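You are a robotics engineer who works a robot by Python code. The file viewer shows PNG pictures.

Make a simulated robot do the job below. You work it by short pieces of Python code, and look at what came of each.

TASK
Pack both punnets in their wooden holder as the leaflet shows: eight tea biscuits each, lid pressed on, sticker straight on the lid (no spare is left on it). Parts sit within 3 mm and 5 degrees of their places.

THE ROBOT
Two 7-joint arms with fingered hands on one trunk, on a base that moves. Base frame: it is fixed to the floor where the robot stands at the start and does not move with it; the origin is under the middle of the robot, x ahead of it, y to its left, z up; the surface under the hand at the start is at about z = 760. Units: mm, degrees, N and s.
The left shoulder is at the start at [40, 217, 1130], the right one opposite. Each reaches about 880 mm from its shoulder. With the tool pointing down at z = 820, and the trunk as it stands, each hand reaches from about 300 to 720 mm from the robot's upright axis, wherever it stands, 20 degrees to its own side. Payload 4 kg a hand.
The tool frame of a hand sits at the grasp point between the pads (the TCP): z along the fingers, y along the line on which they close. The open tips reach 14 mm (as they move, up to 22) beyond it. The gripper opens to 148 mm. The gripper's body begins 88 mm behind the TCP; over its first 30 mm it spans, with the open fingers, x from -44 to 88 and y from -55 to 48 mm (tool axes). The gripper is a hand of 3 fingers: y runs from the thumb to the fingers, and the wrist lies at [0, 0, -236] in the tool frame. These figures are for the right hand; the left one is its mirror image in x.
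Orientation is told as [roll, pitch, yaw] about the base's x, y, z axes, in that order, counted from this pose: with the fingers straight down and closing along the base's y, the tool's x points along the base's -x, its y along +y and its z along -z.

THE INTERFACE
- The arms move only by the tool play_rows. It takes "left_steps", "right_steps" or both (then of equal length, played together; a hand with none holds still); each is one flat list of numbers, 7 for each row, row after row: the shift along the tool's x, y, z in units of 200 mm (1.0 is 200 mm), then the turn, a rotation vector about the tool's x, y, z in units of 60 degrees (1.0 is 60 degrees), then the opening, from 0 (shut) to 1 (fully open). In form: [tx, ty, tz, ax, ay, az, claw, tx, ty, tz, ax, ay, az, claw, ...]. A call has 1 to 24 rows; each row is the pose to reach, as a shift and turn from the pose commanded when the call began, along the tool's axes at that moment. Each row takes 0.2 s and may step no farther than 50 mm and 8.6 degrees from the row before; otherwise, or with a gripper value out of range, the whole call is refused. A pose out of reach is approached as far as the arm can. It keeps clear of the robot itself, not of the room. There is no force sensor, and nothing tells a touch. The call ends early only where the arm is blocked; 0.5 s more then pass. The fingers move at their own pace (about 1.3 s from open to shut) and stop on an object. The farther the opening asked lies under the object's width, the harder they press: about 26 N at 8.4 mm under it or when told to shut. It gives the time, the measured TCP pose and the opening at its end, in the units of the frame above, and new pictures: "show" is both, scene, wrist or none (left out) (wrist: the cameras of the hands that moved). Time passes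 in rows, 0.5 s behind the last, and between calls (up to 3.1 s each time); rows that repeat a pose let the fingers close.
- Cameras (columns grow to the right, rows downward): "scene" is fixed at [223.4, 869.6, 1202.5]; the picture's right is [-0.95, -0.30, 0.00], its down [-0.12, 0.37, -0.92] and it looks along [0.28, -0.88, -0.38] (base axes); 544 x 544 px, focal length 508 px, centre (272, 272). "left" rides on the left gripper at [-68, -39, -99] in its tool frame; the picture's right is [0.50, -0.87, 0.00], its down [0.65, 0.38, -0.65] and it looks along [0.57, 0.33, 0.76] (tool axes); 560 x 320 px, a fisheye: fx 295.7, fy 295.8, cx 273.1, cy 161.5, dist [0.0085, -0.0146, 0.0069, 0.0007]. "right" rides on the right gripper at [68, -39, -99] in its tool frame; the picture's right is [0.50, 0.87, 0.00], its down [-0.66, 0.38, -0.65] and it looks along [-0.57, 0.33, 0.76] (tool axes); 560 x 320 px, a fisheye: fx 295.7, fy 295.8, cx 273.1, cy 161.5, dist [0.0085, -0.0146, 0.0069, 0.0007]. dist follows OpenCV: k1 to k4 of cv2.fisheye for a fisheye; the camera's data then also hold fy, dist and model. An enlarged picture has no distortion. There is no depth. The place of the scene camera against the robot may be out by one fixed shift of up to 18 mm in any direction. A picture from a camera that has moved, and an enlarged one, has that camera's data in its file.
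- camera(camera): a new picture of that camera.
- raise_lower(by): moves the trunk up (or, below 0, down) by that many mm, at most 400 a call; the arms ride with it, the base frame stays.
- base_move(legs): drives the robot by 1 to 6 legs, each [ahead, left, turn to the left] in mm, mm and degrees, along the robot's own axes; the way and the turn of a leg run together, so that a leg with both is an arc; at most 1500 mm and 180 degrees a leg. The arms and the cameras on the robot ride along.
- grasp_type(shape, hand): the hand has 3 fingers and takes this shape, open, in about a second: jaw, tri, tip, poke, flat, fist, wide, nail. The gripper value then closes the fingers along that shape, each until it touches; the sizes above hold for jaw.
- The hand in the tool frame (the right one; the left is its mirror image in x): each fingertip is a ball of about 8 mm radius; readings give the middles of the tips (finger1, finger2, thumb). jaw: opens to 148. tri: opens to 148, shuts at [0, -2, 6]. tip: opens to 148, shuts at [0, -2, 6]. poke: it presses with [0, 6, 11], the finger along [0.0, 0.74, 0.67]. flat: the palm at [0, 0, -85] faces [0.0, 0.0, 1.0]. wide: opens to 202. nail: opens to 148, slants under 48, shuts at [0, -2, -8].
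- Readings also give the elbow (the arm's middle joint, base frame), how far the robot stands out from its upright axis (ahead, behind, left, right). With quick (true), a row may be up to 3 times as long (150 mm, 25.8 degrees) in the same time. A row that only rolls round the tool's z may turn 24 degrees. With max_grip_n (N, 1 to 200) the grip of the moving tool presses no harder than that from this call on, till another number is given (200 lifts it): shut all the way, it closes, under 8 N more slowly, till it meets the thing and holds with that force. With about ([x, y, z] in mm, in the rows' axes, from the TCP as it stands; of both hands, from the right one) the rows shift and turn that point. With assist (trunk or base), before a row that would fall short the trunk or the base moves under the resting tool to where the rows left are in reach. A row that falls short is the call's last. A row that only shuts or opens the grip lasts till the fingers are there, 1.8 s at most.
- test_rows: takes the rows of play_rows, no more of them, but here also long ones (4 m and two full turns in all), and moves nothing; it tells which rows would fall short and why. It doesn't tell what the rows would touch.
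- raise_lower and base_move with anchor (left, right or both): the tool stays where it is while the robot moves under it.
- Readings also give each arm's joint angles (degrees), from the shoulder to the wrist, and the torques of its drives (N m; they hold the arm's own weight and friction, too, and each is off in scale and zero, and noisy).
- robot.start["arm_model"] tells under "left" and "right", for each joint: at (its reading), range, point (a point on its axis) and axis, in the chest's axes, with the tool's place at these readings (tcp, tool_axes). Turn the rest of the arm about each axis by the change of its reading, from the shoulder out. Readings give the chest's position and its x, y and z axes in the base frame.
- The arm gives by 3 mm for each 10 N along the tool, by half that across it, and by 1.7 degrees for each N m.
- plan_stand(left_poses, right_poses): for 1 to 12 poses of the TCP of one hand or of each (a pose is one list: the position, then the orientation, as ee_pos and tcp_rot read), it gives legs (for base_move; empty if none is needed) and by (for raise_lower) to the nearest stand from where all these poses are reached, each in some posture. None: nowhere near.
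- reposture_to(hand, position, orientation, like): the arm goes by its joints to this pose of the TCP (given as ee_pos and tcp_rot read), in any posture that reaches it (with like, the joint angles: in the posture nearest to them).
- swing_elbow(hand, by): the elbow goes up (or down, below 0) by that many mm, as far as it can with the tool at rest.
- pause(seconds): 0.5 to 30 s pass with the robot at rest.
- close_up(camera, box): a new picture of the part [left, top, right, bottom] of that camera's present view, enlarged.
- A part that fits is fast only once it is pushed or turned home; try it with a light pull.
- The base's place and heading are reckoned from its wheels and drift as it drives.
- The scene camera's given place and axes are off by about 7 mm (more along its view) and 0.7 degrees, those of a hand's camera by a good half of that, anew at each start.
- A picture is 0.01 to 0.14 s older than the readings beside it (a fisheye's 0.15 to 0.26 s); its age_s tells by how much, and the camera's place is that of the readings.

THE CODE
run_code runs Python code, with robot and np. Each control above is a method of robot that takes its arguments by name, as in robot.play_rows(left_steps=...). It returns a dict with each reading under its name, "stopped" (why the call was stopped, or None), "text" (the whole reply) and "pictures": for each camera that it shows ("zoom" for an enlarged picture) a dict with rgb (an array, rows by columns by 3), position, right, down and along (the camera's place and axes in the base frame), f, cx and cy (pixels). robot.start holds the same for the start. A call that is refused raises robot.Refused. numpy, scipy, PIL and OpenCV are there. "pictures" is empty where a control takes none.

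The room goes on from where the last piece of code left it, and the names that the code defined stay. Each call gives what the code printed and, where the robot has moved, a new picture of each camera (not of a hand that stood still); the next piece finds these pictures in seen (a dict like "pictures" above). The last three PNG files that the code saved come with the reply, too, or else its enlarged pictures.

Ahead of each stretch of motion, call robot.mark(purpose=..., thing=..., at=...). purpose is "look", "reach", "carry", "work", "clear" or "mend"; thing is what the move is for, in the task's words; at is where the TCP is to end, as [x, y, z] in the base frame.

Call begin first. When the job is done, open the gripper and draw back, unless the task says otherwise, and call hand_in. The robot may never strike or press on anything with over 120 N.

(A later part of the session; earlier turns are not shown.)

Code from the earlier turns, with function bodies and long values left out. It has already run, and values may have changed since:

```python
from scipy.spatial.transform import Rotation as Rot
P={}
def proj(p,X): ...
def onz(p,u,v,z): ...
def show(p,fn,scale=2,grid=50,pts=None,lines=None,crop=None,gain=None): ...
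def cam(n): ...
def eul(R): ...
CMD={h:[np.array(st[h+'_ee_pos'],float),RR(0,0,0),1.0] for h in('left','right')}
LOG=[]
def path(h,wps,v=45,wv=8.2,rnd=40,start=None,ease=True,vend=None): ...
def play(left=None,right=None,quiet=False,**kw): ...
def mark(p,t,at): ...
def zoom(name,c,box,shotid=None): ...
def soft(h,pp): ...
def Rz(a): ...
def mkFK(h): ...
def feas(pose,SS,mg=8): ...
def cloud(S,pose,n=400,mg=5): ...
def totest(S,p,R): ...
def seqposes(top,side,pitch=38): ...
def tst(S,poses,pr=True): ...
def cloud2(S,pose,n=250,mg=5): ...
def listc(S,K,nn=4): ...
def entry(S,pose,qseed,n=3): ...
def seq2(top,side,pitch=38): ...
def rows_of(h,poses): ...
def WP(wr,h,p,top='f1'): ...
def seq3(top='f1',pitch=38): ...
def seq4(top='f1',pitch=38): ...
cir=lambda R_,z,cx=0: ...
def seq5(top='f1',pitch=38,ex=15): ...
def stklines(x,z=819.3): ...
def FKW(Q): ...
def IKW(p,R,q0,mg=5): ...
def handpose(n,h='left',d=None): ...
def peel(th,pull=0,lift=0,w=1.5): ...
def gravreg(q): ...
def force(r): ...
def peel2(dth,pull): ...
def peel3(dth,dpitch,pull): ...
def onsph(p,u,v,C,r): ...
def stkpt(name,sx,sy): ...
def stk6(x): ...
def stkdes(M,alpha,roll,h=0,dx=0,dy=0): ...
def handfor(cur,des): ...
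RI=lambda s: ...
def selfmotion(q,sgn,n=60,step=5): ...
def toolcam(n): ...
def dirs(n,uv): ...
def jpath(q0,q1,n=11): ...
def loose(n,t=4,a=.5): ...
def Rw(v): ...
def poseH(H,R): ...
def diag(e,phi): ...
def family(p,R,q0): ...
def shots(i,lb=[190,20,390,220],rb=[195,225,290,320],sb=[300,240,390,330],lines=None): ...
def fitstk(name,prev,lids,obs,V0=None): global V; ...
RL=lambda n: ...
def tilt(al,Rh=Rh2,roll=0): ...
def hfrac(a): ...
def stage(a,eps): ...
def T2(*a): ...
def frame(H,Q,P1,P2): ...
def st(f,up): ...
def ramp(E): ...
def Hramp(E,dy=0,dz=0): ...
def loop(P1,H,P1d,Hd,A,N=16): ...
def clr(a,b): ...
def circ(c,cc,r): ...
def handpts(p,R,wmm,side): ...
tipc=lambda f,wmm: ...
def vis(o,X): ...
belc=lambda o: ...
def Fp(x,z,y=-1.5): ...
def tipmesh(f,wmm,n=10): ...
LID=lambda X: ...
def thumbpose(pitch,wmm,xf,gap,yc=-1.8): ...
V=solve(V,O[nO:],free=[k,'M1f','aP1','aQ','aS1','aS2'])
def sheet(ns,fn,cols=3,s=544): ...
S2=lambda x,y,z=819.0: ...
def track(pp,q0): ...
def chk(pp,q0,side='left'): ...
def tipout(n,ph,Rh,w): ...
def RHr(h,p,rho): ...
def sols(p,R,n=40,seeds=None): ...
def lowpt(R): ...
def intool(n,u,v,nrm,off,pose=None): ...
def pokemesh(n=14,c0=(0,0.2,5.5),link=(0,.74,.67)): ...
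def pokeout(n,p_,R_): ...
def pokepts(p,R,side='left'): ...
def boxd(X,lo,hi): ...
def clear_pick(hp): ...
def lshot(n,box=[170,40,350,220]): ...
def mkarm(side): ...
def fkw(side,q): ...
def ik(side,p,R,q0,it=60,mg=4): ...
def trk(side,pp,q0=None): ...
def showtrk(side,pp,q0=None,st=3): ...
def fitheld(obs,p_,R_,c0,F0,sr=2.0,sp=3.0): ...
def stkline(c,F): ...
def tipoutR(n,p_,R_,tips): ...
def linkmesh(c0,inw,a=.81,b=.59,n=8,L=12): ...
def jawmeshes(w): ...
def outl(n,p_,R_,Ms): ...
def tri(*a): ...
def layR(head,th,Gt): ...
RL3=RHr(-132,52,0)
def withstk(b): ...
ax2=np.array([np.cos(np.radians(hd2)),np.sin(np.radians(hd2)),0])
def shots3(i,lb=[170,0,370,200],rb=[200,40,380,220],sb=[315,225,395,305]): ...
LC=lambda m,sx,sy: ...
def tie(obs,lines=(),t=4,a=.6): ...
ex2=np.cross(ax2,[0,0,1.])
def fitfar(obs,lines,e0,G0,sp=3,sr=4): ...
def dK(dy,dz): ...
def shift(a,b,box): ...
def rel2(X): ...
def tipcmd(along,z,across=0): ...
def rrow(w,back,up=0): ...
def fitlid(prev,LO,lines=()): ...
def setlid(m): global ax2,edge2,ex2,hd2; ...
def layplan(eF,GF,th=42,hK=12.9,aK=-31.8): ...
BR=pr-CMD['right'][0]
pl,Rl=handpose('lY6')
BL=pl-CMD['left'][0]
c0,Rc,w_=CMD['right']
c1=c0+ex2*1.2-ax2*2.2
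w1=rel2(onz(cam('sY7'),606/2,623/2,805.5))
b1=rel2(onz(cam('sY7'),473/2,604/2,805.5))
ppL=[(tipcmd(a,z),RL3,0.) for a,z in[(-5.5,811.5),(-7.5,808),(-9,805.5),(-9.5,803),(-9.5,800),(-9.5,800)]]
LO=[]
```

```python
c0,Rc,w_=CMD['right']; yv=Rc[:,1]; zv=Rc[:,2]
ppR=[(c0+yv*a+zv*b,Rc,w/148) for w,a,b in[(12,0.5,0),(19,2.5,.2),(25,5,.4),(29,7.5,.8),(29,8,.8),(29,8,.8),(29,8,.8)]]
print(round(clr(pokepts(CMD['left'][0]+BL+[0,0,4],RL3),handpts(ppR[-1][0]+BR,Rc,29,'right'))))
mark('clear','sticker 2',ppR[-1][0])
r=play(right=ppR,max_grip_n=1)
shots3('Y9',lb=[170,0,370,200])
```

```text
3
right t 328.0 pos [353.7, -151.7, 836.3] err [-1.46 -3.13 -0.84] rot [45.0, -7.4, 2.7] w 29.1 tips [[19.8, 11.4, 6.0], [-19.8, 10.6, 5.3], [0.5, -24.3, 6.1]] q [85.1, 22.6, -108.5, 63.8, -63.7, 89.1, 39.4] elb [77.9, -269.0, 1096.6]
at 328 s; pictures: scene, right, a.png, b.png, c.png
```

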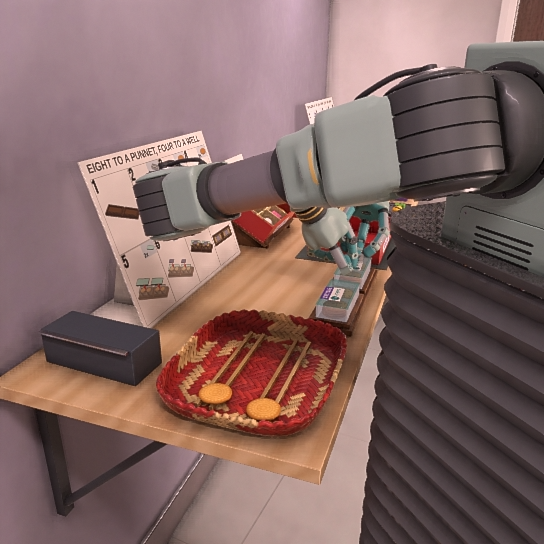

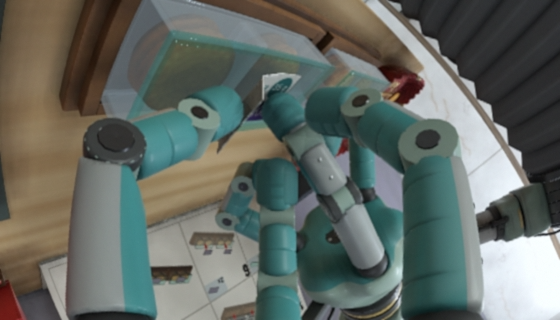

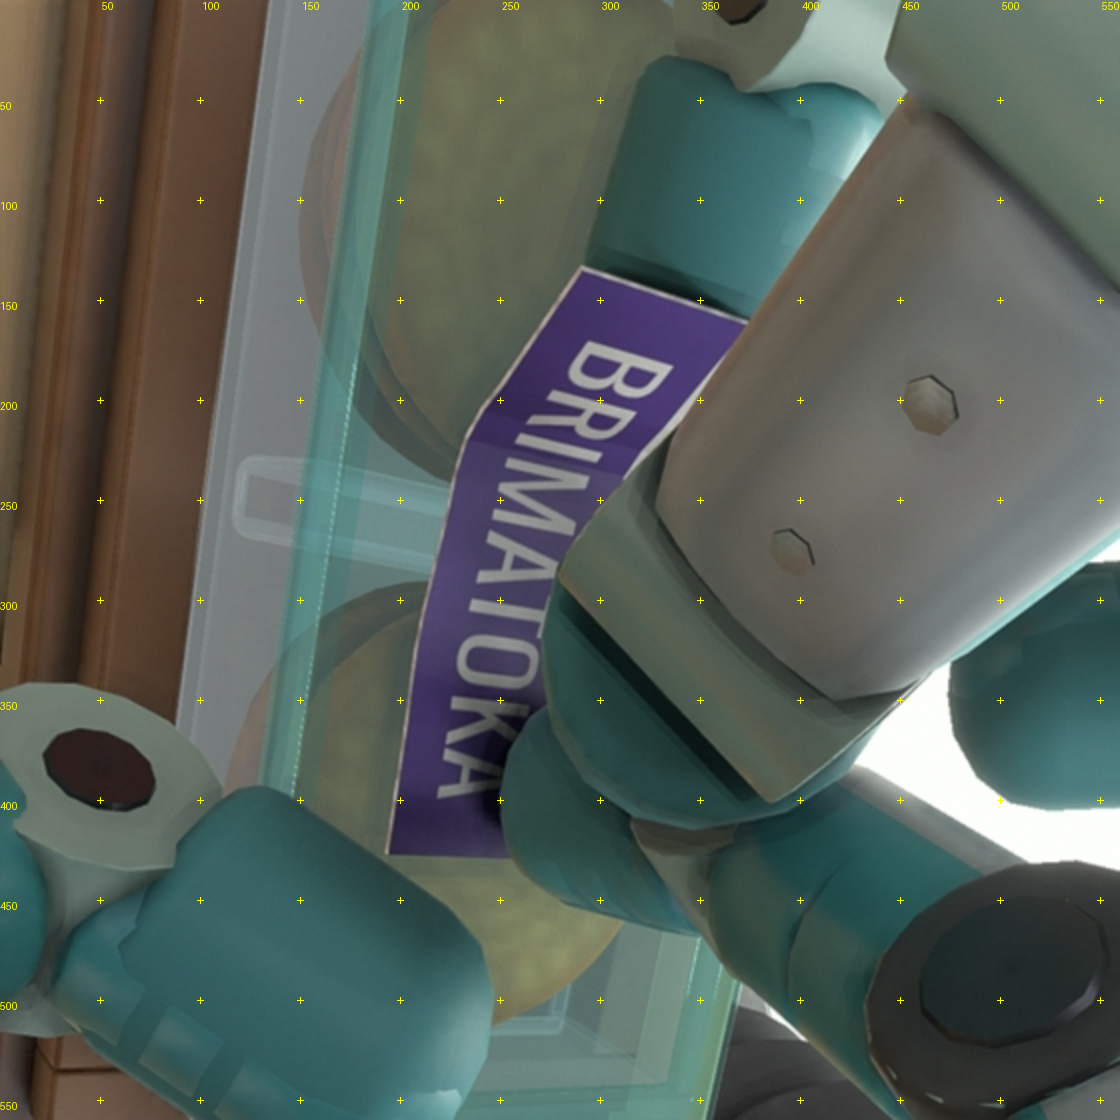

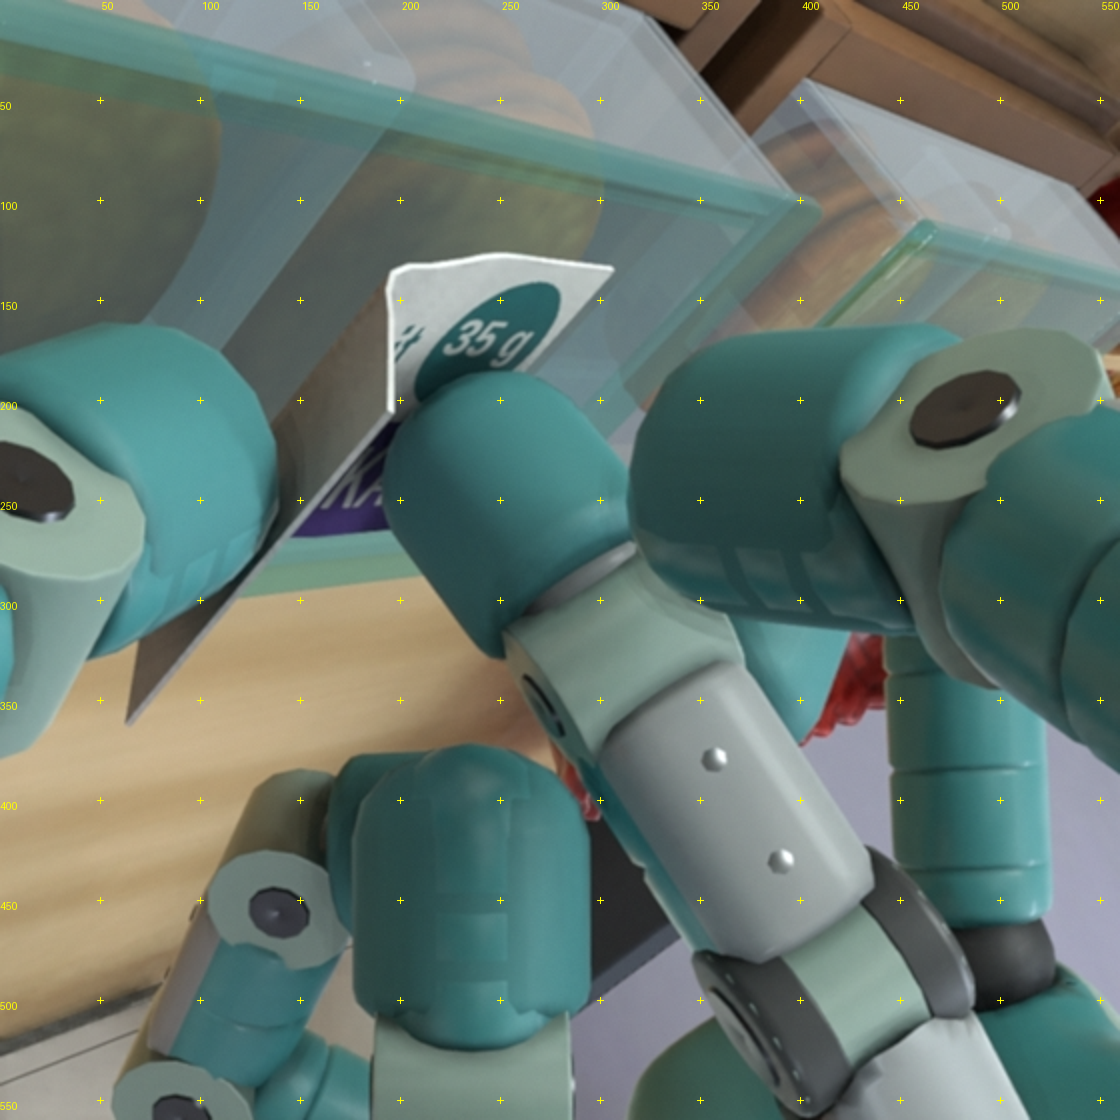

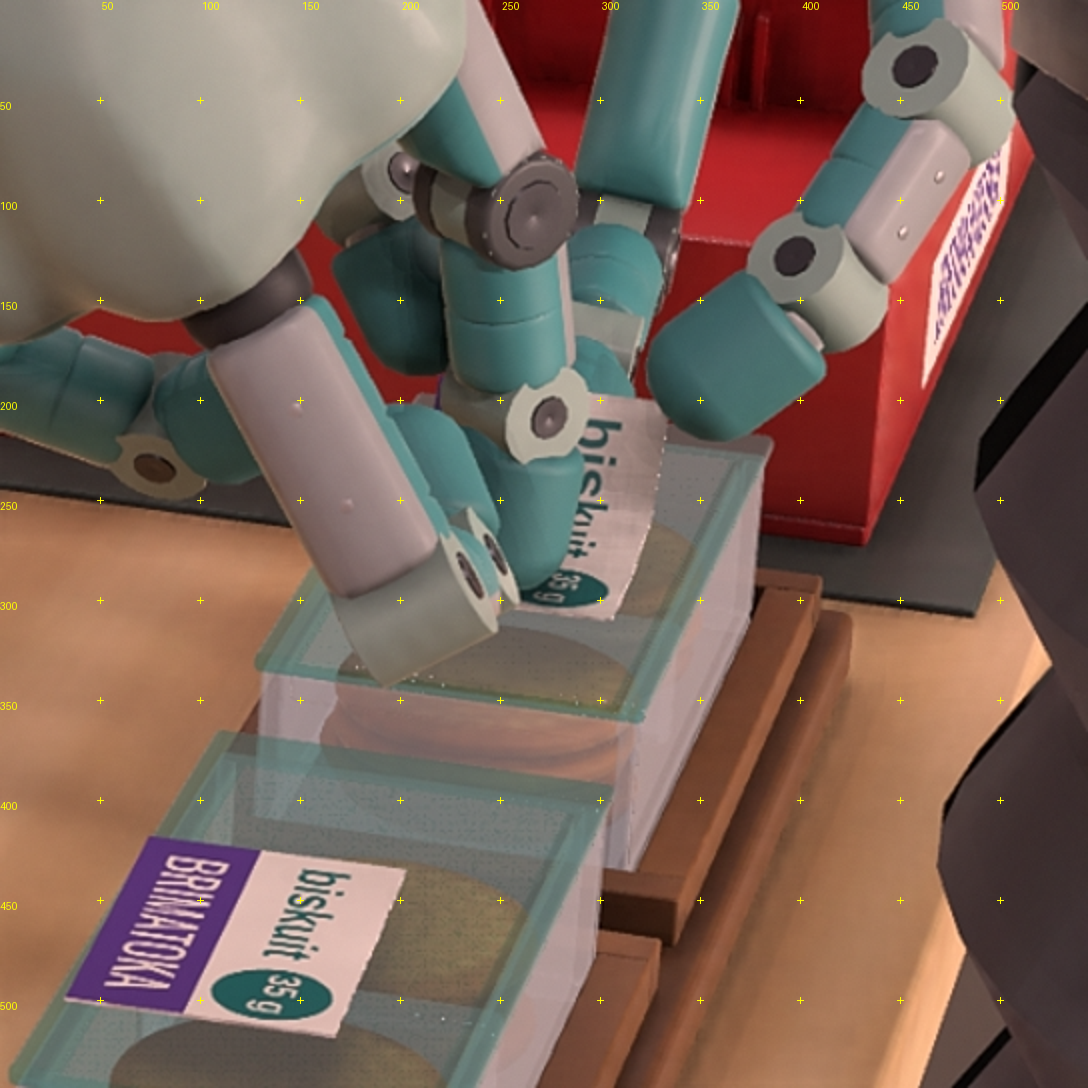

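```python
c0,Rc,w_=CMD['right']
ppR=[(c0-ax2*a+[0,0,b],Rc,w_) for a,b in[(2.5,0),(6,0.3),(10.5,.8),(16,1.8),(22,4),(22,4)]]
mark('clear','sticker 2',ppR[-1][0])
r=play(right=ppR)
shots3('Z1',lb=[170,0,370,200])
```

```text
right t 329.4 pos [352.3, -171.4, 839.9] err [-2.36 -0.84 -1.24] rot [45.1, -7.8, 2.3] w 29.5 tips [[19.8, 11.4, 6.0], [-19.8, 10.6, 5.3], [-0.2, -23.4, 6.0]] q [85.3, 22.3, -109.0, 59.0, -64.0, 93.2, 34.6] elb [76.6, -270.1, 1095.8]
at 329 s; pictures: scene, right, a.png, b.png, c.png
```

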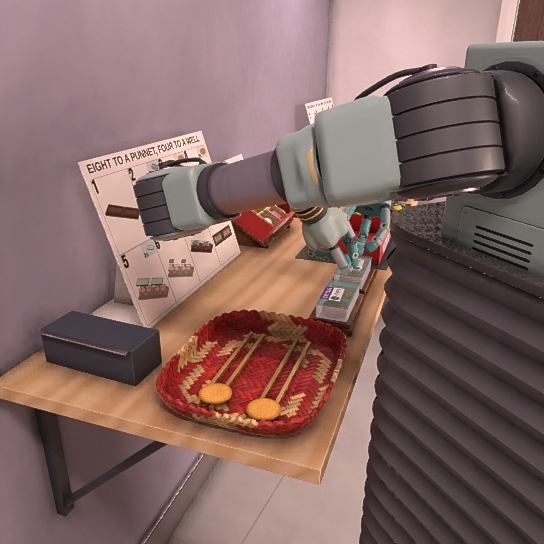

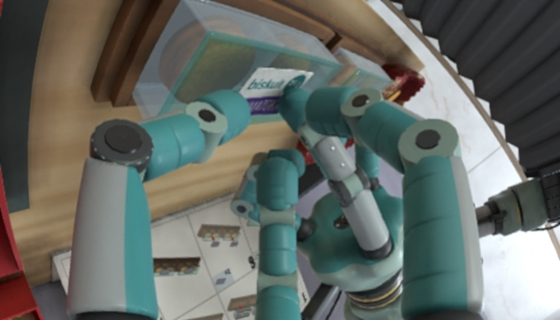

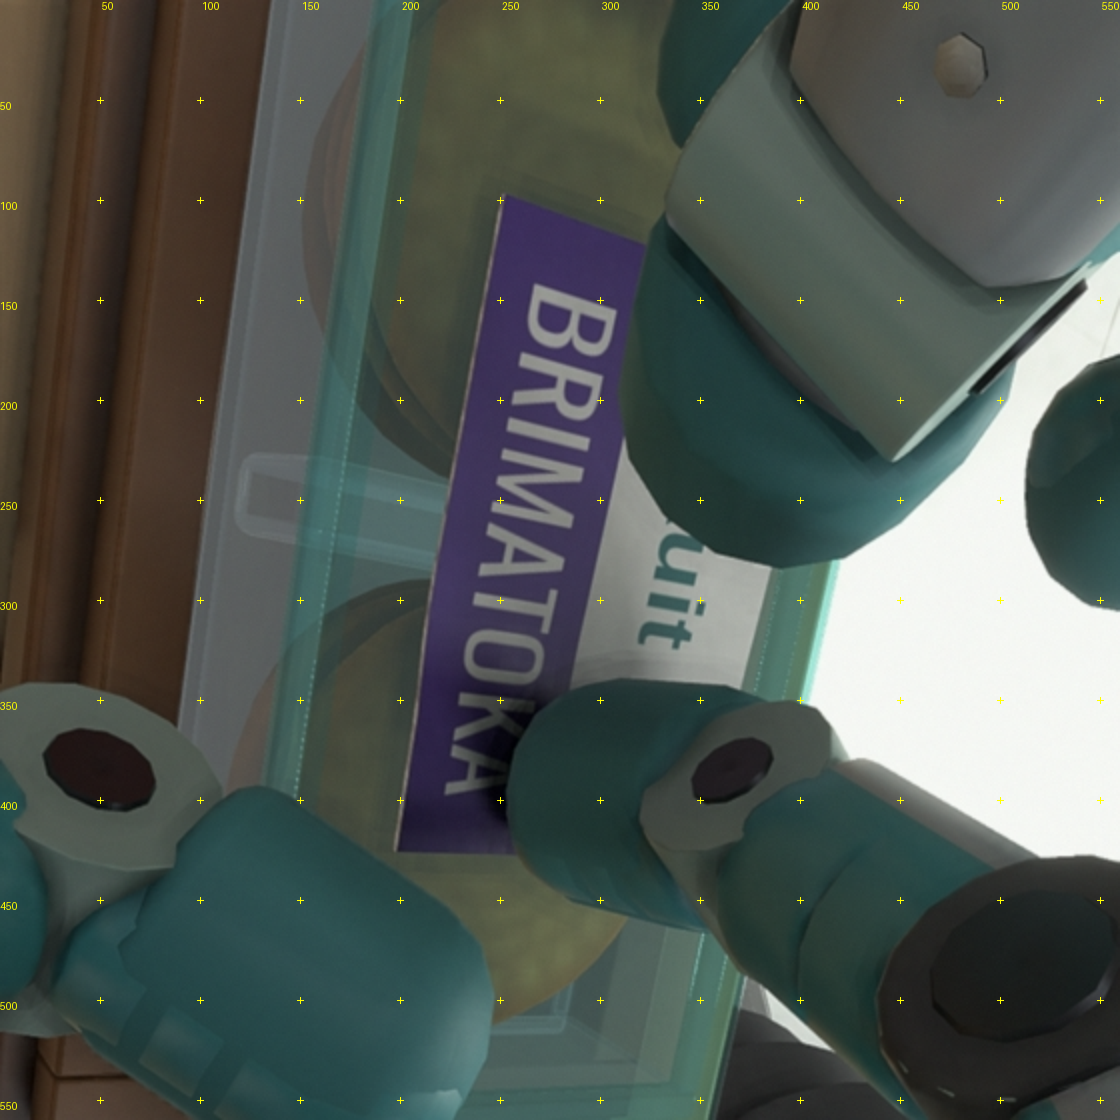

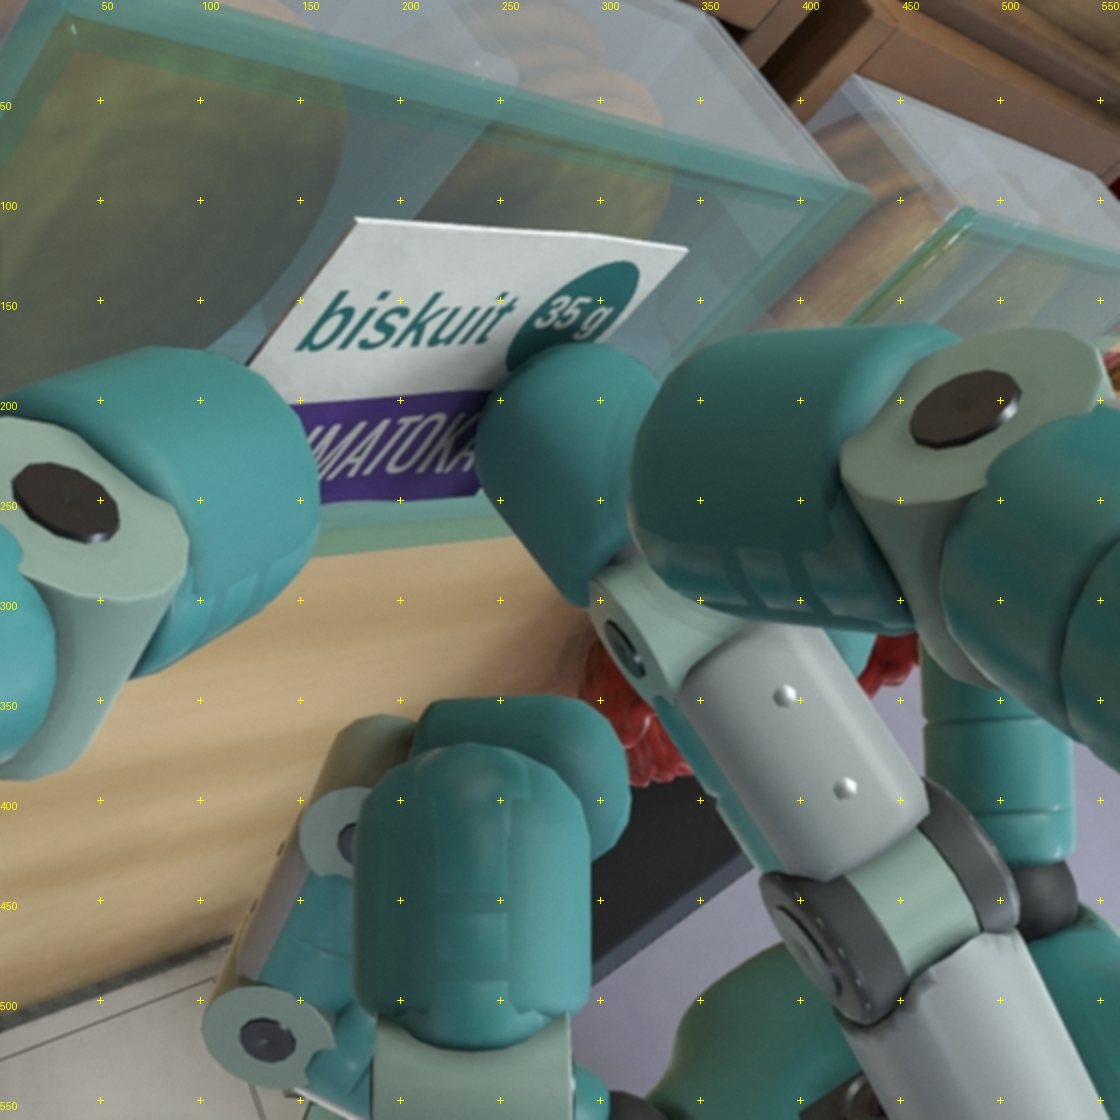

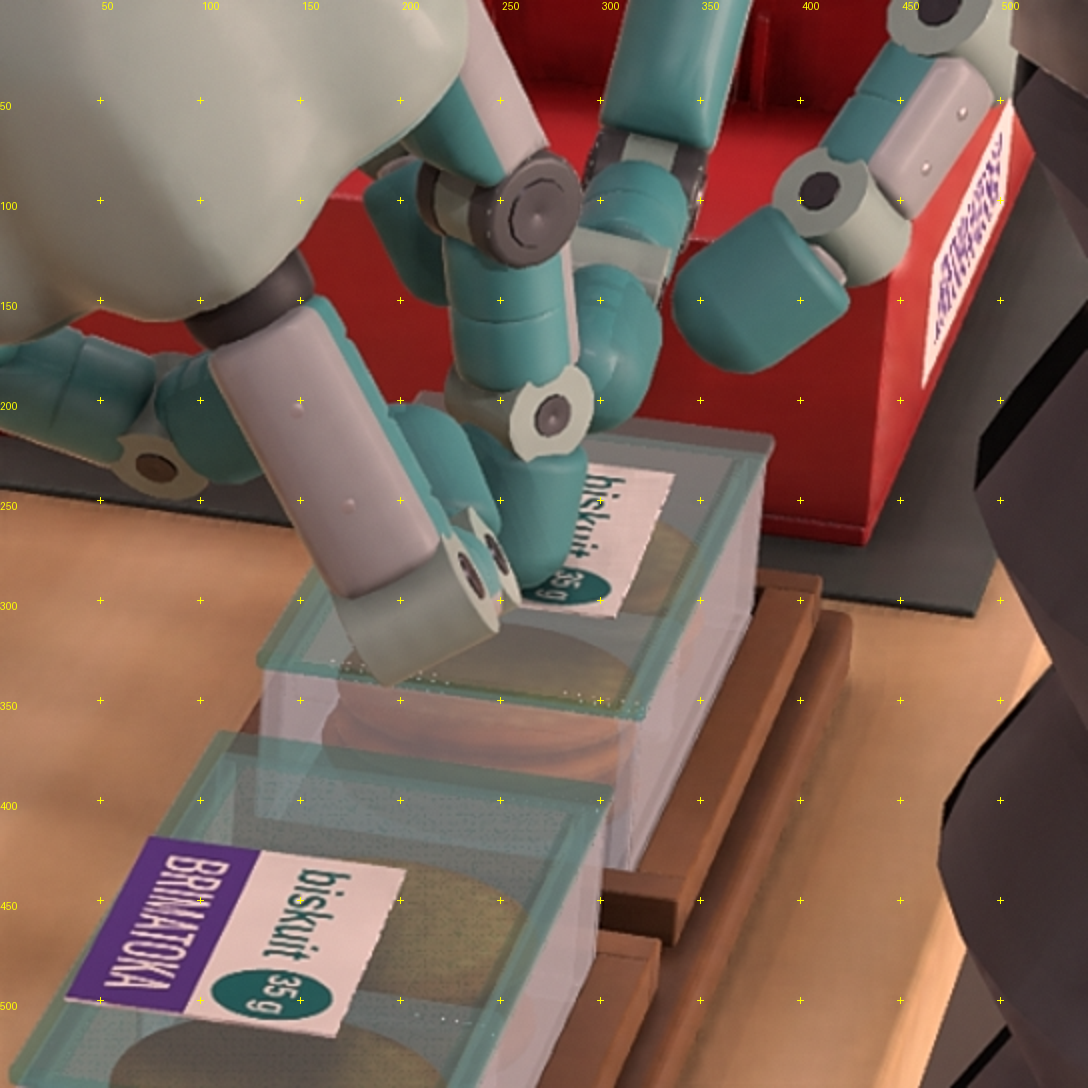

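```python
LO=[]
for (sx,sy),(u,v) in {(1,1):(265,654),(-1,1):(648,707),(-1,-1):(779,438)}.items():
    d=shift('sY1','sZ1',[u-24,v-24,u+24,v+24] if sy>0 else [u-40,v-14,u+14,v+30]); q=proj(cam('sY1'),LC('M2',sx,sy))[0]*2; LO.append(('sZ1',sx,sy,*(q+d)))
V['M2d']=fitlid('M2',LO); setlid('M2d')
zoom('rZ1b','right',[85,0,215,130]); zoom('lZ1b','left',[170,30,370,230]); show(cam('rZ1b'),'a.png',scale=2,grid=50); show(cam('lZ1b'),'b.png',scale=2,grid=50)
```

```text
[ 0.9  -0.09  0.06] [-0.  -0.1  0.1 -0.2 -0.1  0.4]
88.76596129246008 [ 354.93 -113.57  804.75]
at 329 s; pictures: a.png, b.png
```

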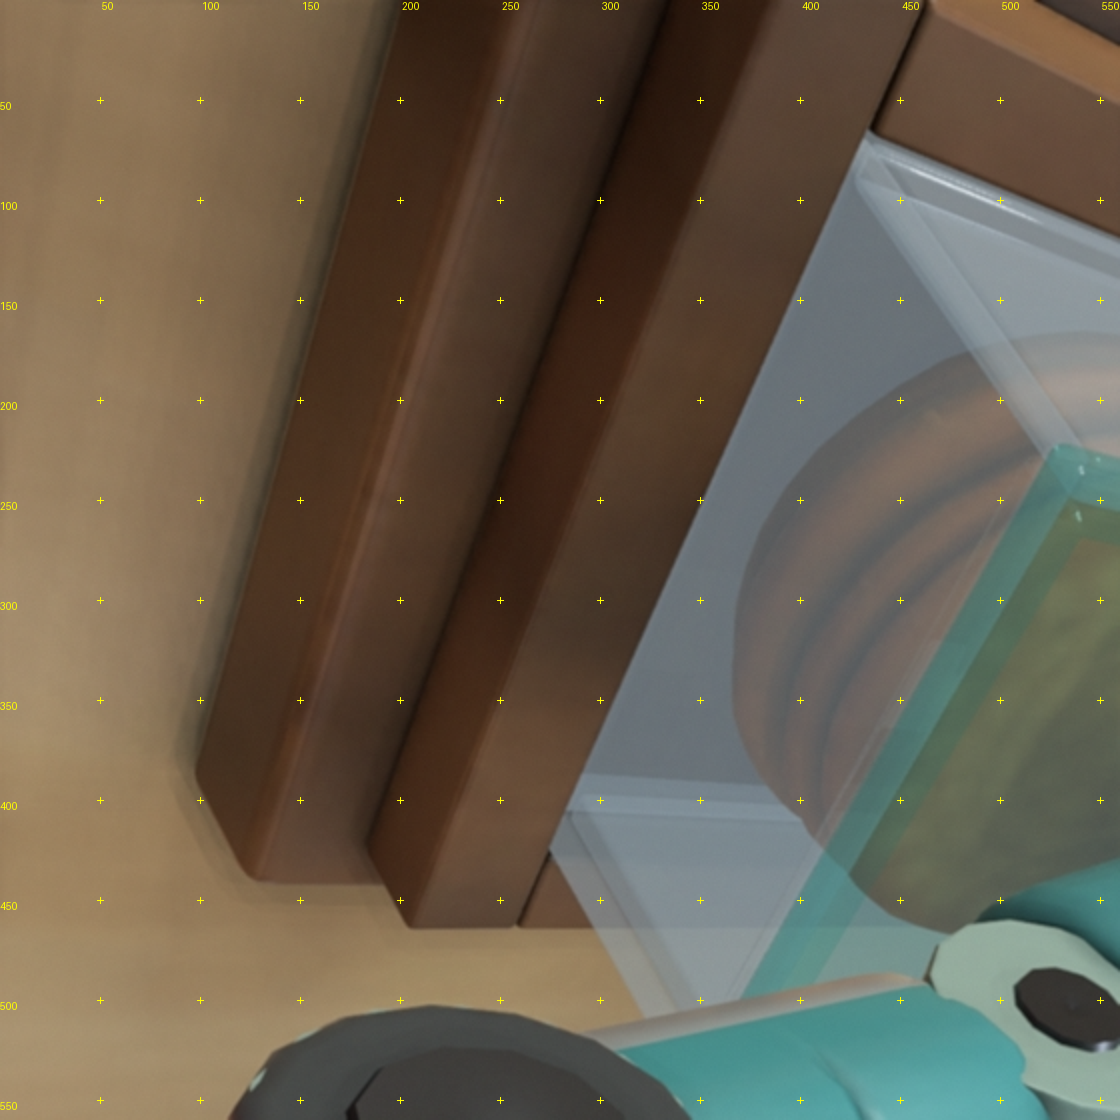

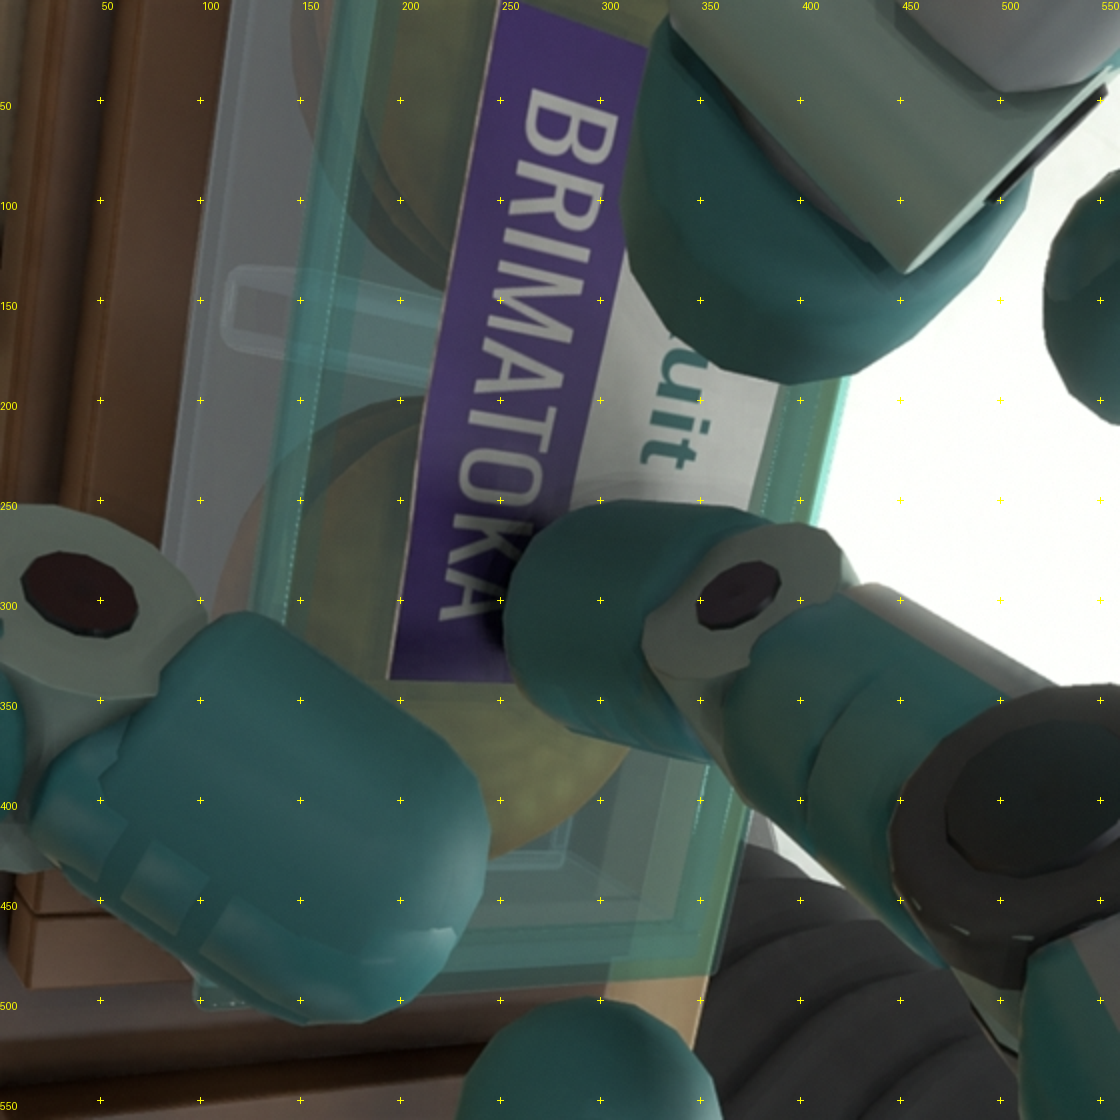

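```python
for r,c in LOG:
    if 243<r['t']<265: print(r['t'],'cmd',np.round(c['left'][0],1),eul(c['left'][1]).round(0),round(c['left'][2]*148,1),'meas',r['left_ee_pos'],r['left_width'],r['left_fingertips'],'| R',np.round(c['right'][0],1),r['right_ee_pos'])
print([(k,P[k].get('shot')) for k in P if P[k].get('shot','')[2:5].replace('.','').isdigit() and 244<float(P[k]['shot'][2:])<265])
for k in ['H2','H3','H4','H5','H6','H7','H8','H9','H10']:
    pass
```

```text
244.2 cmd [405. -75. 862.] [  0. -28.  95.] 22.0 meas [406.1, -74.9, 861.1] 21.8 [[-13.6, 7.6, -9.2], [14.4, 8.3, -9.1], [0.3, -19.2, -8.4]] | R [354.   18.4 833.6] [352.1, 16.2, 833.5]
246.7 cmd [468. -25. 878.] [ 61. -27. 104.] 22.0 meas [469.0, -24.0, 878.1] 22.1 [[-16.2, 10.7, -8.1], [15.9, 9.0, -8.4], [0.3, -19.2, -8.4]] | R [344.4  43.4 829.9] [344.4, 40.8, 828.5]
251.4 cmd [402.8 -15.5 829.2] [ 61. -27. 104.] 24.0 meas [404.3, -14.3, 828.8] 24.9 [[-17.3, 10.5, 5.2], [17.7, 9.9, 5.9], [-0.2, -19.8, 4.9]] | R [344.4  43.4 829.9] [344.7, 40.9, 828.5]
253.1 cmd [395.2 -15.9 827.8] [ 61. -27. 104.] 24.0 meas [394.9, -16.0, 828.9] 24.9 [[-17.3, 10.5, 5.2], [17.7, 9.9, 5.9], [-0.2, -19.8, 4.9]] | R [344.4  43.4 824.7] [343.0, 40.6, 825.2]
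255.1 cmd [388.5 -15.4 837.3] [ 61. -27. 104.] 24.0 meas [388.2, -13.8, 837.8] 24.9 [[-17.3, 10.5, 5.2], [17.7, 9.9, 5.9], [-0.2, -19.8, 4.9]] | R [344.4  43.4 823.2] [344.6, 41.4, 824.0]
260.2 cmd [375.9 -10.1 823.8] [  4.  -2. 120.] 13.5 meas [376.0, -9.9, 823.9] 13.0 [[-12.1, 7.1, 6.2], [13.5, 7.2, 6.2], [0.0, -15.0, 5.5]] | R [272. -30. 848.] [269.9, -33.1, 846.2]
264.4 cmd [363.2  13.5 815.7] [  0.   0. 120.] 13.5 meas [363.3, 13.3, 821.2] 11.1 [[-13.4, 9.0, 6.2], [11.8, 8.0, 5.6], [-0.5, -15.1, 7.1]] | R [272. -30. 848.] [270.0, -32.6, 846.2]
[('sk16', 'ts244.2'), ('lk16', 'tl244.2'), ('rk16', 'tr244.2'), ('sk16b', 'ts244.2'), ('sk17', 'ts251.4'), ('lk17', 'tl251.4'), ('rk17', 'tr251.4'), ('lk17b', 'tl251.4'), ('sk17b', 'ts251.4'), ('lk18', 'tl253.1'), ('sk18b', 'ts253.1'), ('lk19', 'tl255.1'), ('sk19b', 'ts255.1'), ('rk19', 'tr255.1'), ('lk19b', 'tl255.1'), ('rk19b', 'tr255.1'), ('sk19', 'ts255.1'), ('lk20', 'tl260.2'), ('sk20', 'ts260.2'), ('rk20', 'tr260.2'), ('lk20b', 'tl260.2'), ('sk20b', 'ts260.2'), ('lk20c', 'tl260.2'), ('lk21', 'tl264.4'), ('sk21', 'ts264.4'), ('sN1', 'ts264.4'), ('sN2', 'ts264.4')]
at 329 s; pictures: none, as the robot has not moved
```

```python
sheet(['lk18','lk19','lk19b','sk18b','sk19b','rk19b'],'a.png')
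sheet(['lk20','lk20b','lk20c','sk20','sk20b','rk20'],'b.png')
# where the clinging corner of sticker 1 sat in the left tool frame
for k,n in [('H2','lb15'),('H3','lk5'),('H4','lk6'),('H5','lk8'),('H7','lk11'),('H8','lk12'),('H9','lk13'),('H10','lk14')]:
    p_,R_=handpose(n); C=np.array(stk6(V[k])[0])[:4]; i=np.argmax(C[:,2]); print(k,(R_.T@(C[i]-p_)).round(1),i)
```

```text
H2 [16.  14.9 14.9] 0
H3 [14.7 13.8 13.9] 0
H4 [14.9 13.6 12.3] 0
H5 [14.3 13.6 11.4] 0
H7 [14.1 14.5 15.1] 0
H8 [14.6 12.3 13.5] 0
H9 [14.8 12.2 13.1] 0
H10 [14.2 13.4 13.4] 0
at 329 s; pictures: a.png, b.png
```

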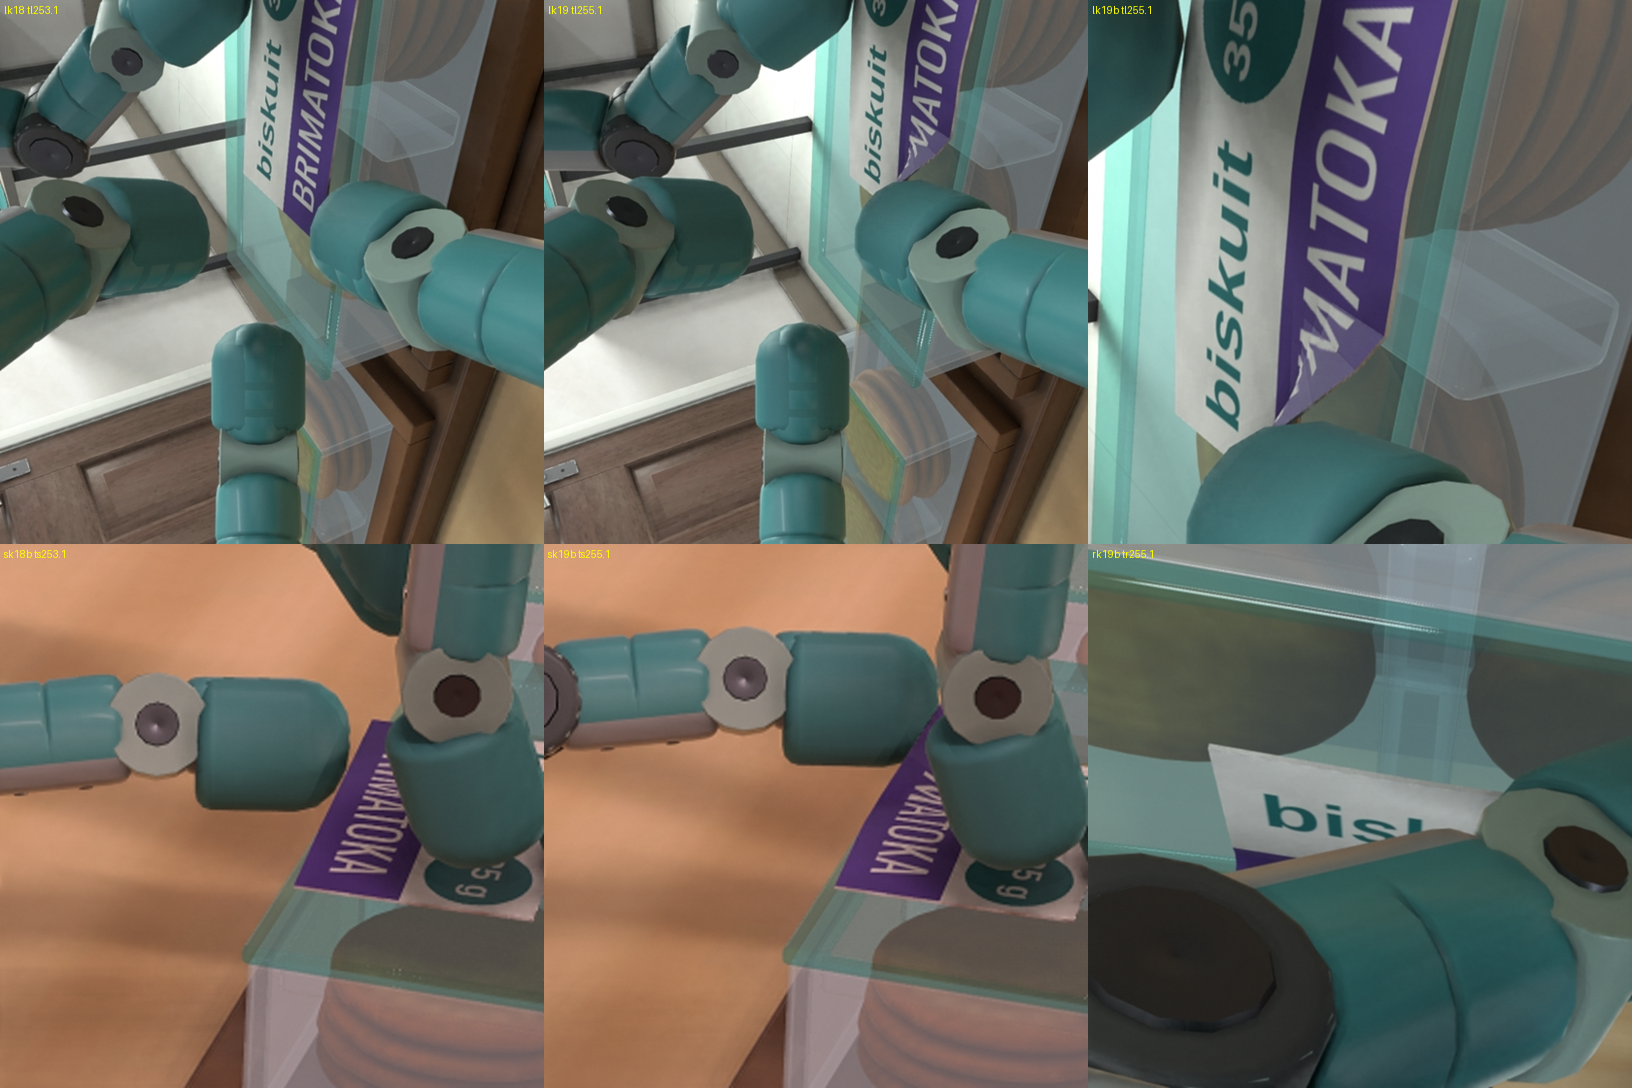

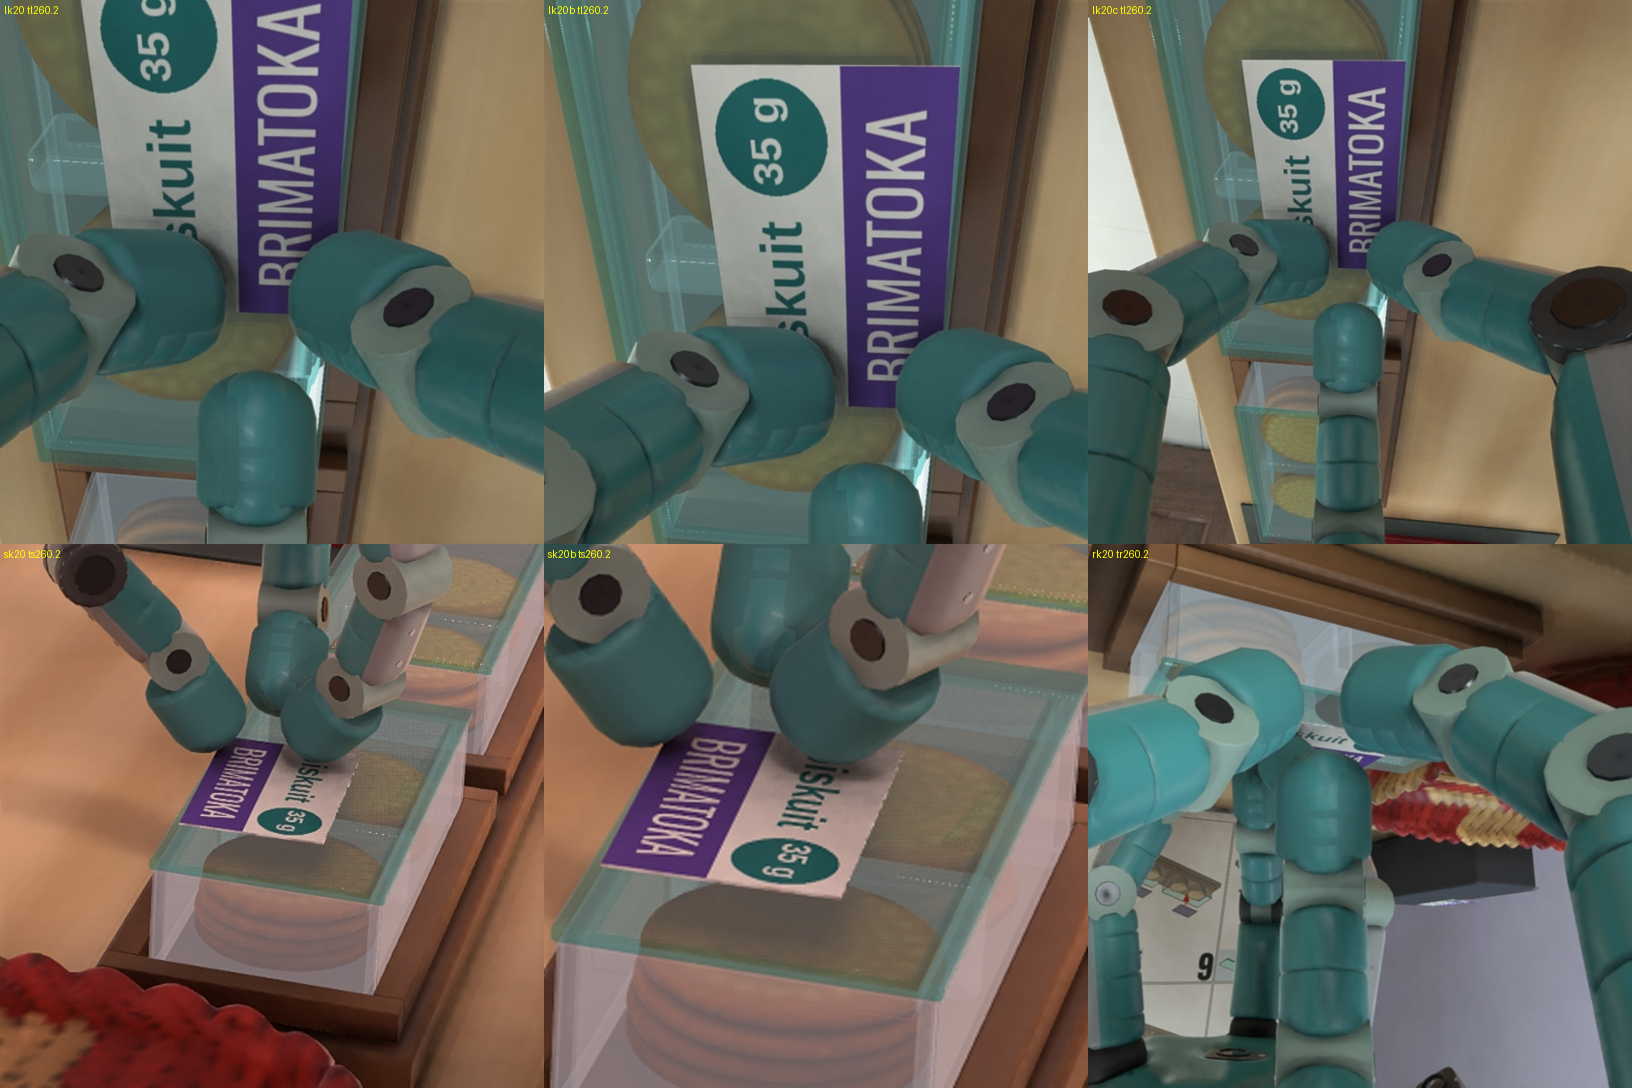

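```python
def RU(yaw,lx=0,ly=0):
    """upright hand; lx: wrist leans to +x, ly: wrist leans to +y (deg)"""
    return Rot.from_euler('y',lx,degrees=True).as_matrix()@Rot.from_euler('x',-ly,degrees=True).as_matrix()@Rz(yaw)@np.diag([-1,1,-1.])
c0,Rc,w_=CMD['right']
ppR=path('right',[(c0+[-4,-22,26],Rc,None),((322,-225,900),RU(45,0,-22),44)],v=22,wv=6.5)
BL=np.array([-2.7,1.4,-1.4])
dab=[(-18,-5.5),(-18,5.5),(-36,5.5),(-36,-5.5)]; off=(1.3,-0.5)
ppL=[(CMD['left'][0],RL3,0.)]*1+[(tipcmd(-10,805),RL3,0.),(tipcmd(-12,808.5,-2),RL3,0.)]
for i,(a,b) in enumerate(dab):
    a+=off[0]; b+=off[1]
    ppL+=[(tipcmd(a,809,b),RL3,0.),(tipcmd(a,804,b),RL3,0.),(tipcmd(a,800,b),RL3,0.),(tipcmd(a,800,b),RL3,0.),(tipcmd(a,806,b),RL3,0.),(tipcmd(a,809.5,b),RL3,0.)]
ppL+=path('left',[(tipcmd(5,832,2),None,None)],v=20,start=list(ppL[-1]))
n=max(len(ppL),len(ppR)); A_=ppL+[ppL[-1]]*(n-len(ppL)); B_=ppR+[ppR[-1]]*(n-len(ppR))
print(len(ppR),len(ppL),[round(clr(pokepts(a[0]+BL,a[1]),handpts(b[0]+BR,b[1],b[2]*148,'right'))) for a,b in zip(A_,B_)])
showtrk('right',ppR,st=4)
print([round((lambda h:(h[:,2]-h[:,3]).min())(handpts(b[0],b[1],b[2]*148,'right'))) for b in ppR])
```

```text
10 31 [27, 32, 34, 31, 37, 45, 50, 53, 55, 60, 63, 65, 65, 62, 60, 46, 49, 51, 51, 48, 46, 42, 44, 47, 47, 43, 42, 46, 54, 64, 67]
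0 [ 353 -178  850] [  86   22 -109   57  -64   96   32] e0.0 elb [  85 -266 1103] wr [ 339 -345 1015]
4 [ 340 -204  879] [  93   23 -111   61  -71   98   20] e0.0 elb [  80 -271 1142] wr [ 339 -343 1069]
8 [ 323 -223  898] [  99   27 -113   73  -79   92   12] e0.0 elb [  55 -279 1181] wr [ 324 -316 1115]
9 [ 322 -225  900] [ 100   27 -113   75  -80   91   11] e0.0 elb [  53 -279 1184] wr [ 322 -313 1119]
[816, 824, 832, 841, 849, 857, 863, 869, 874, 876]
at 329 s; pictures: none, as the robot has not moved
```

```python
import inspect
mark('work','sticker 2',ppL[-1][0])
r=play(left=ppL,right=ppR)
robot.pause(seconds=0.5) if False else None
shots3('80',lb=[150,40,400,260],rb=[160,0,460,300])
```

```text
left t 337.3 pos [365.6, -103.2, 848.0] err [0.85 0.45 1.55] rot [-38.1, 0.1, -41.9] w 0.0 tips [[-17.0, 9.0, -32.8], [16.1, 9.3, -32.6], [-0.3, 0.4, 5.9]] q [71.6, 32.8, -82.8, 105.3, -111.1, 64.2, -37.4] elb [554.6, 272.2, 1036.9]
right t 337.3 pos [320.6, -228.0, 898.9] err [-1.4 -3.  -1.1] rot [16.1, -15.2, 42.6] w 44.3 tips [[25.9, 15.1, 6.1], [-26.3, 15.6, 5.5], [-0.9, -29.8, 6.2]] q [100.1, 27.5, -112.7, 75.5, -80.8, 90.8, 12.8] elb [47.0, -281.6, 1182.0]
at 337 s; pictures: scene, right, left, a.png, b.png, c.png
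```

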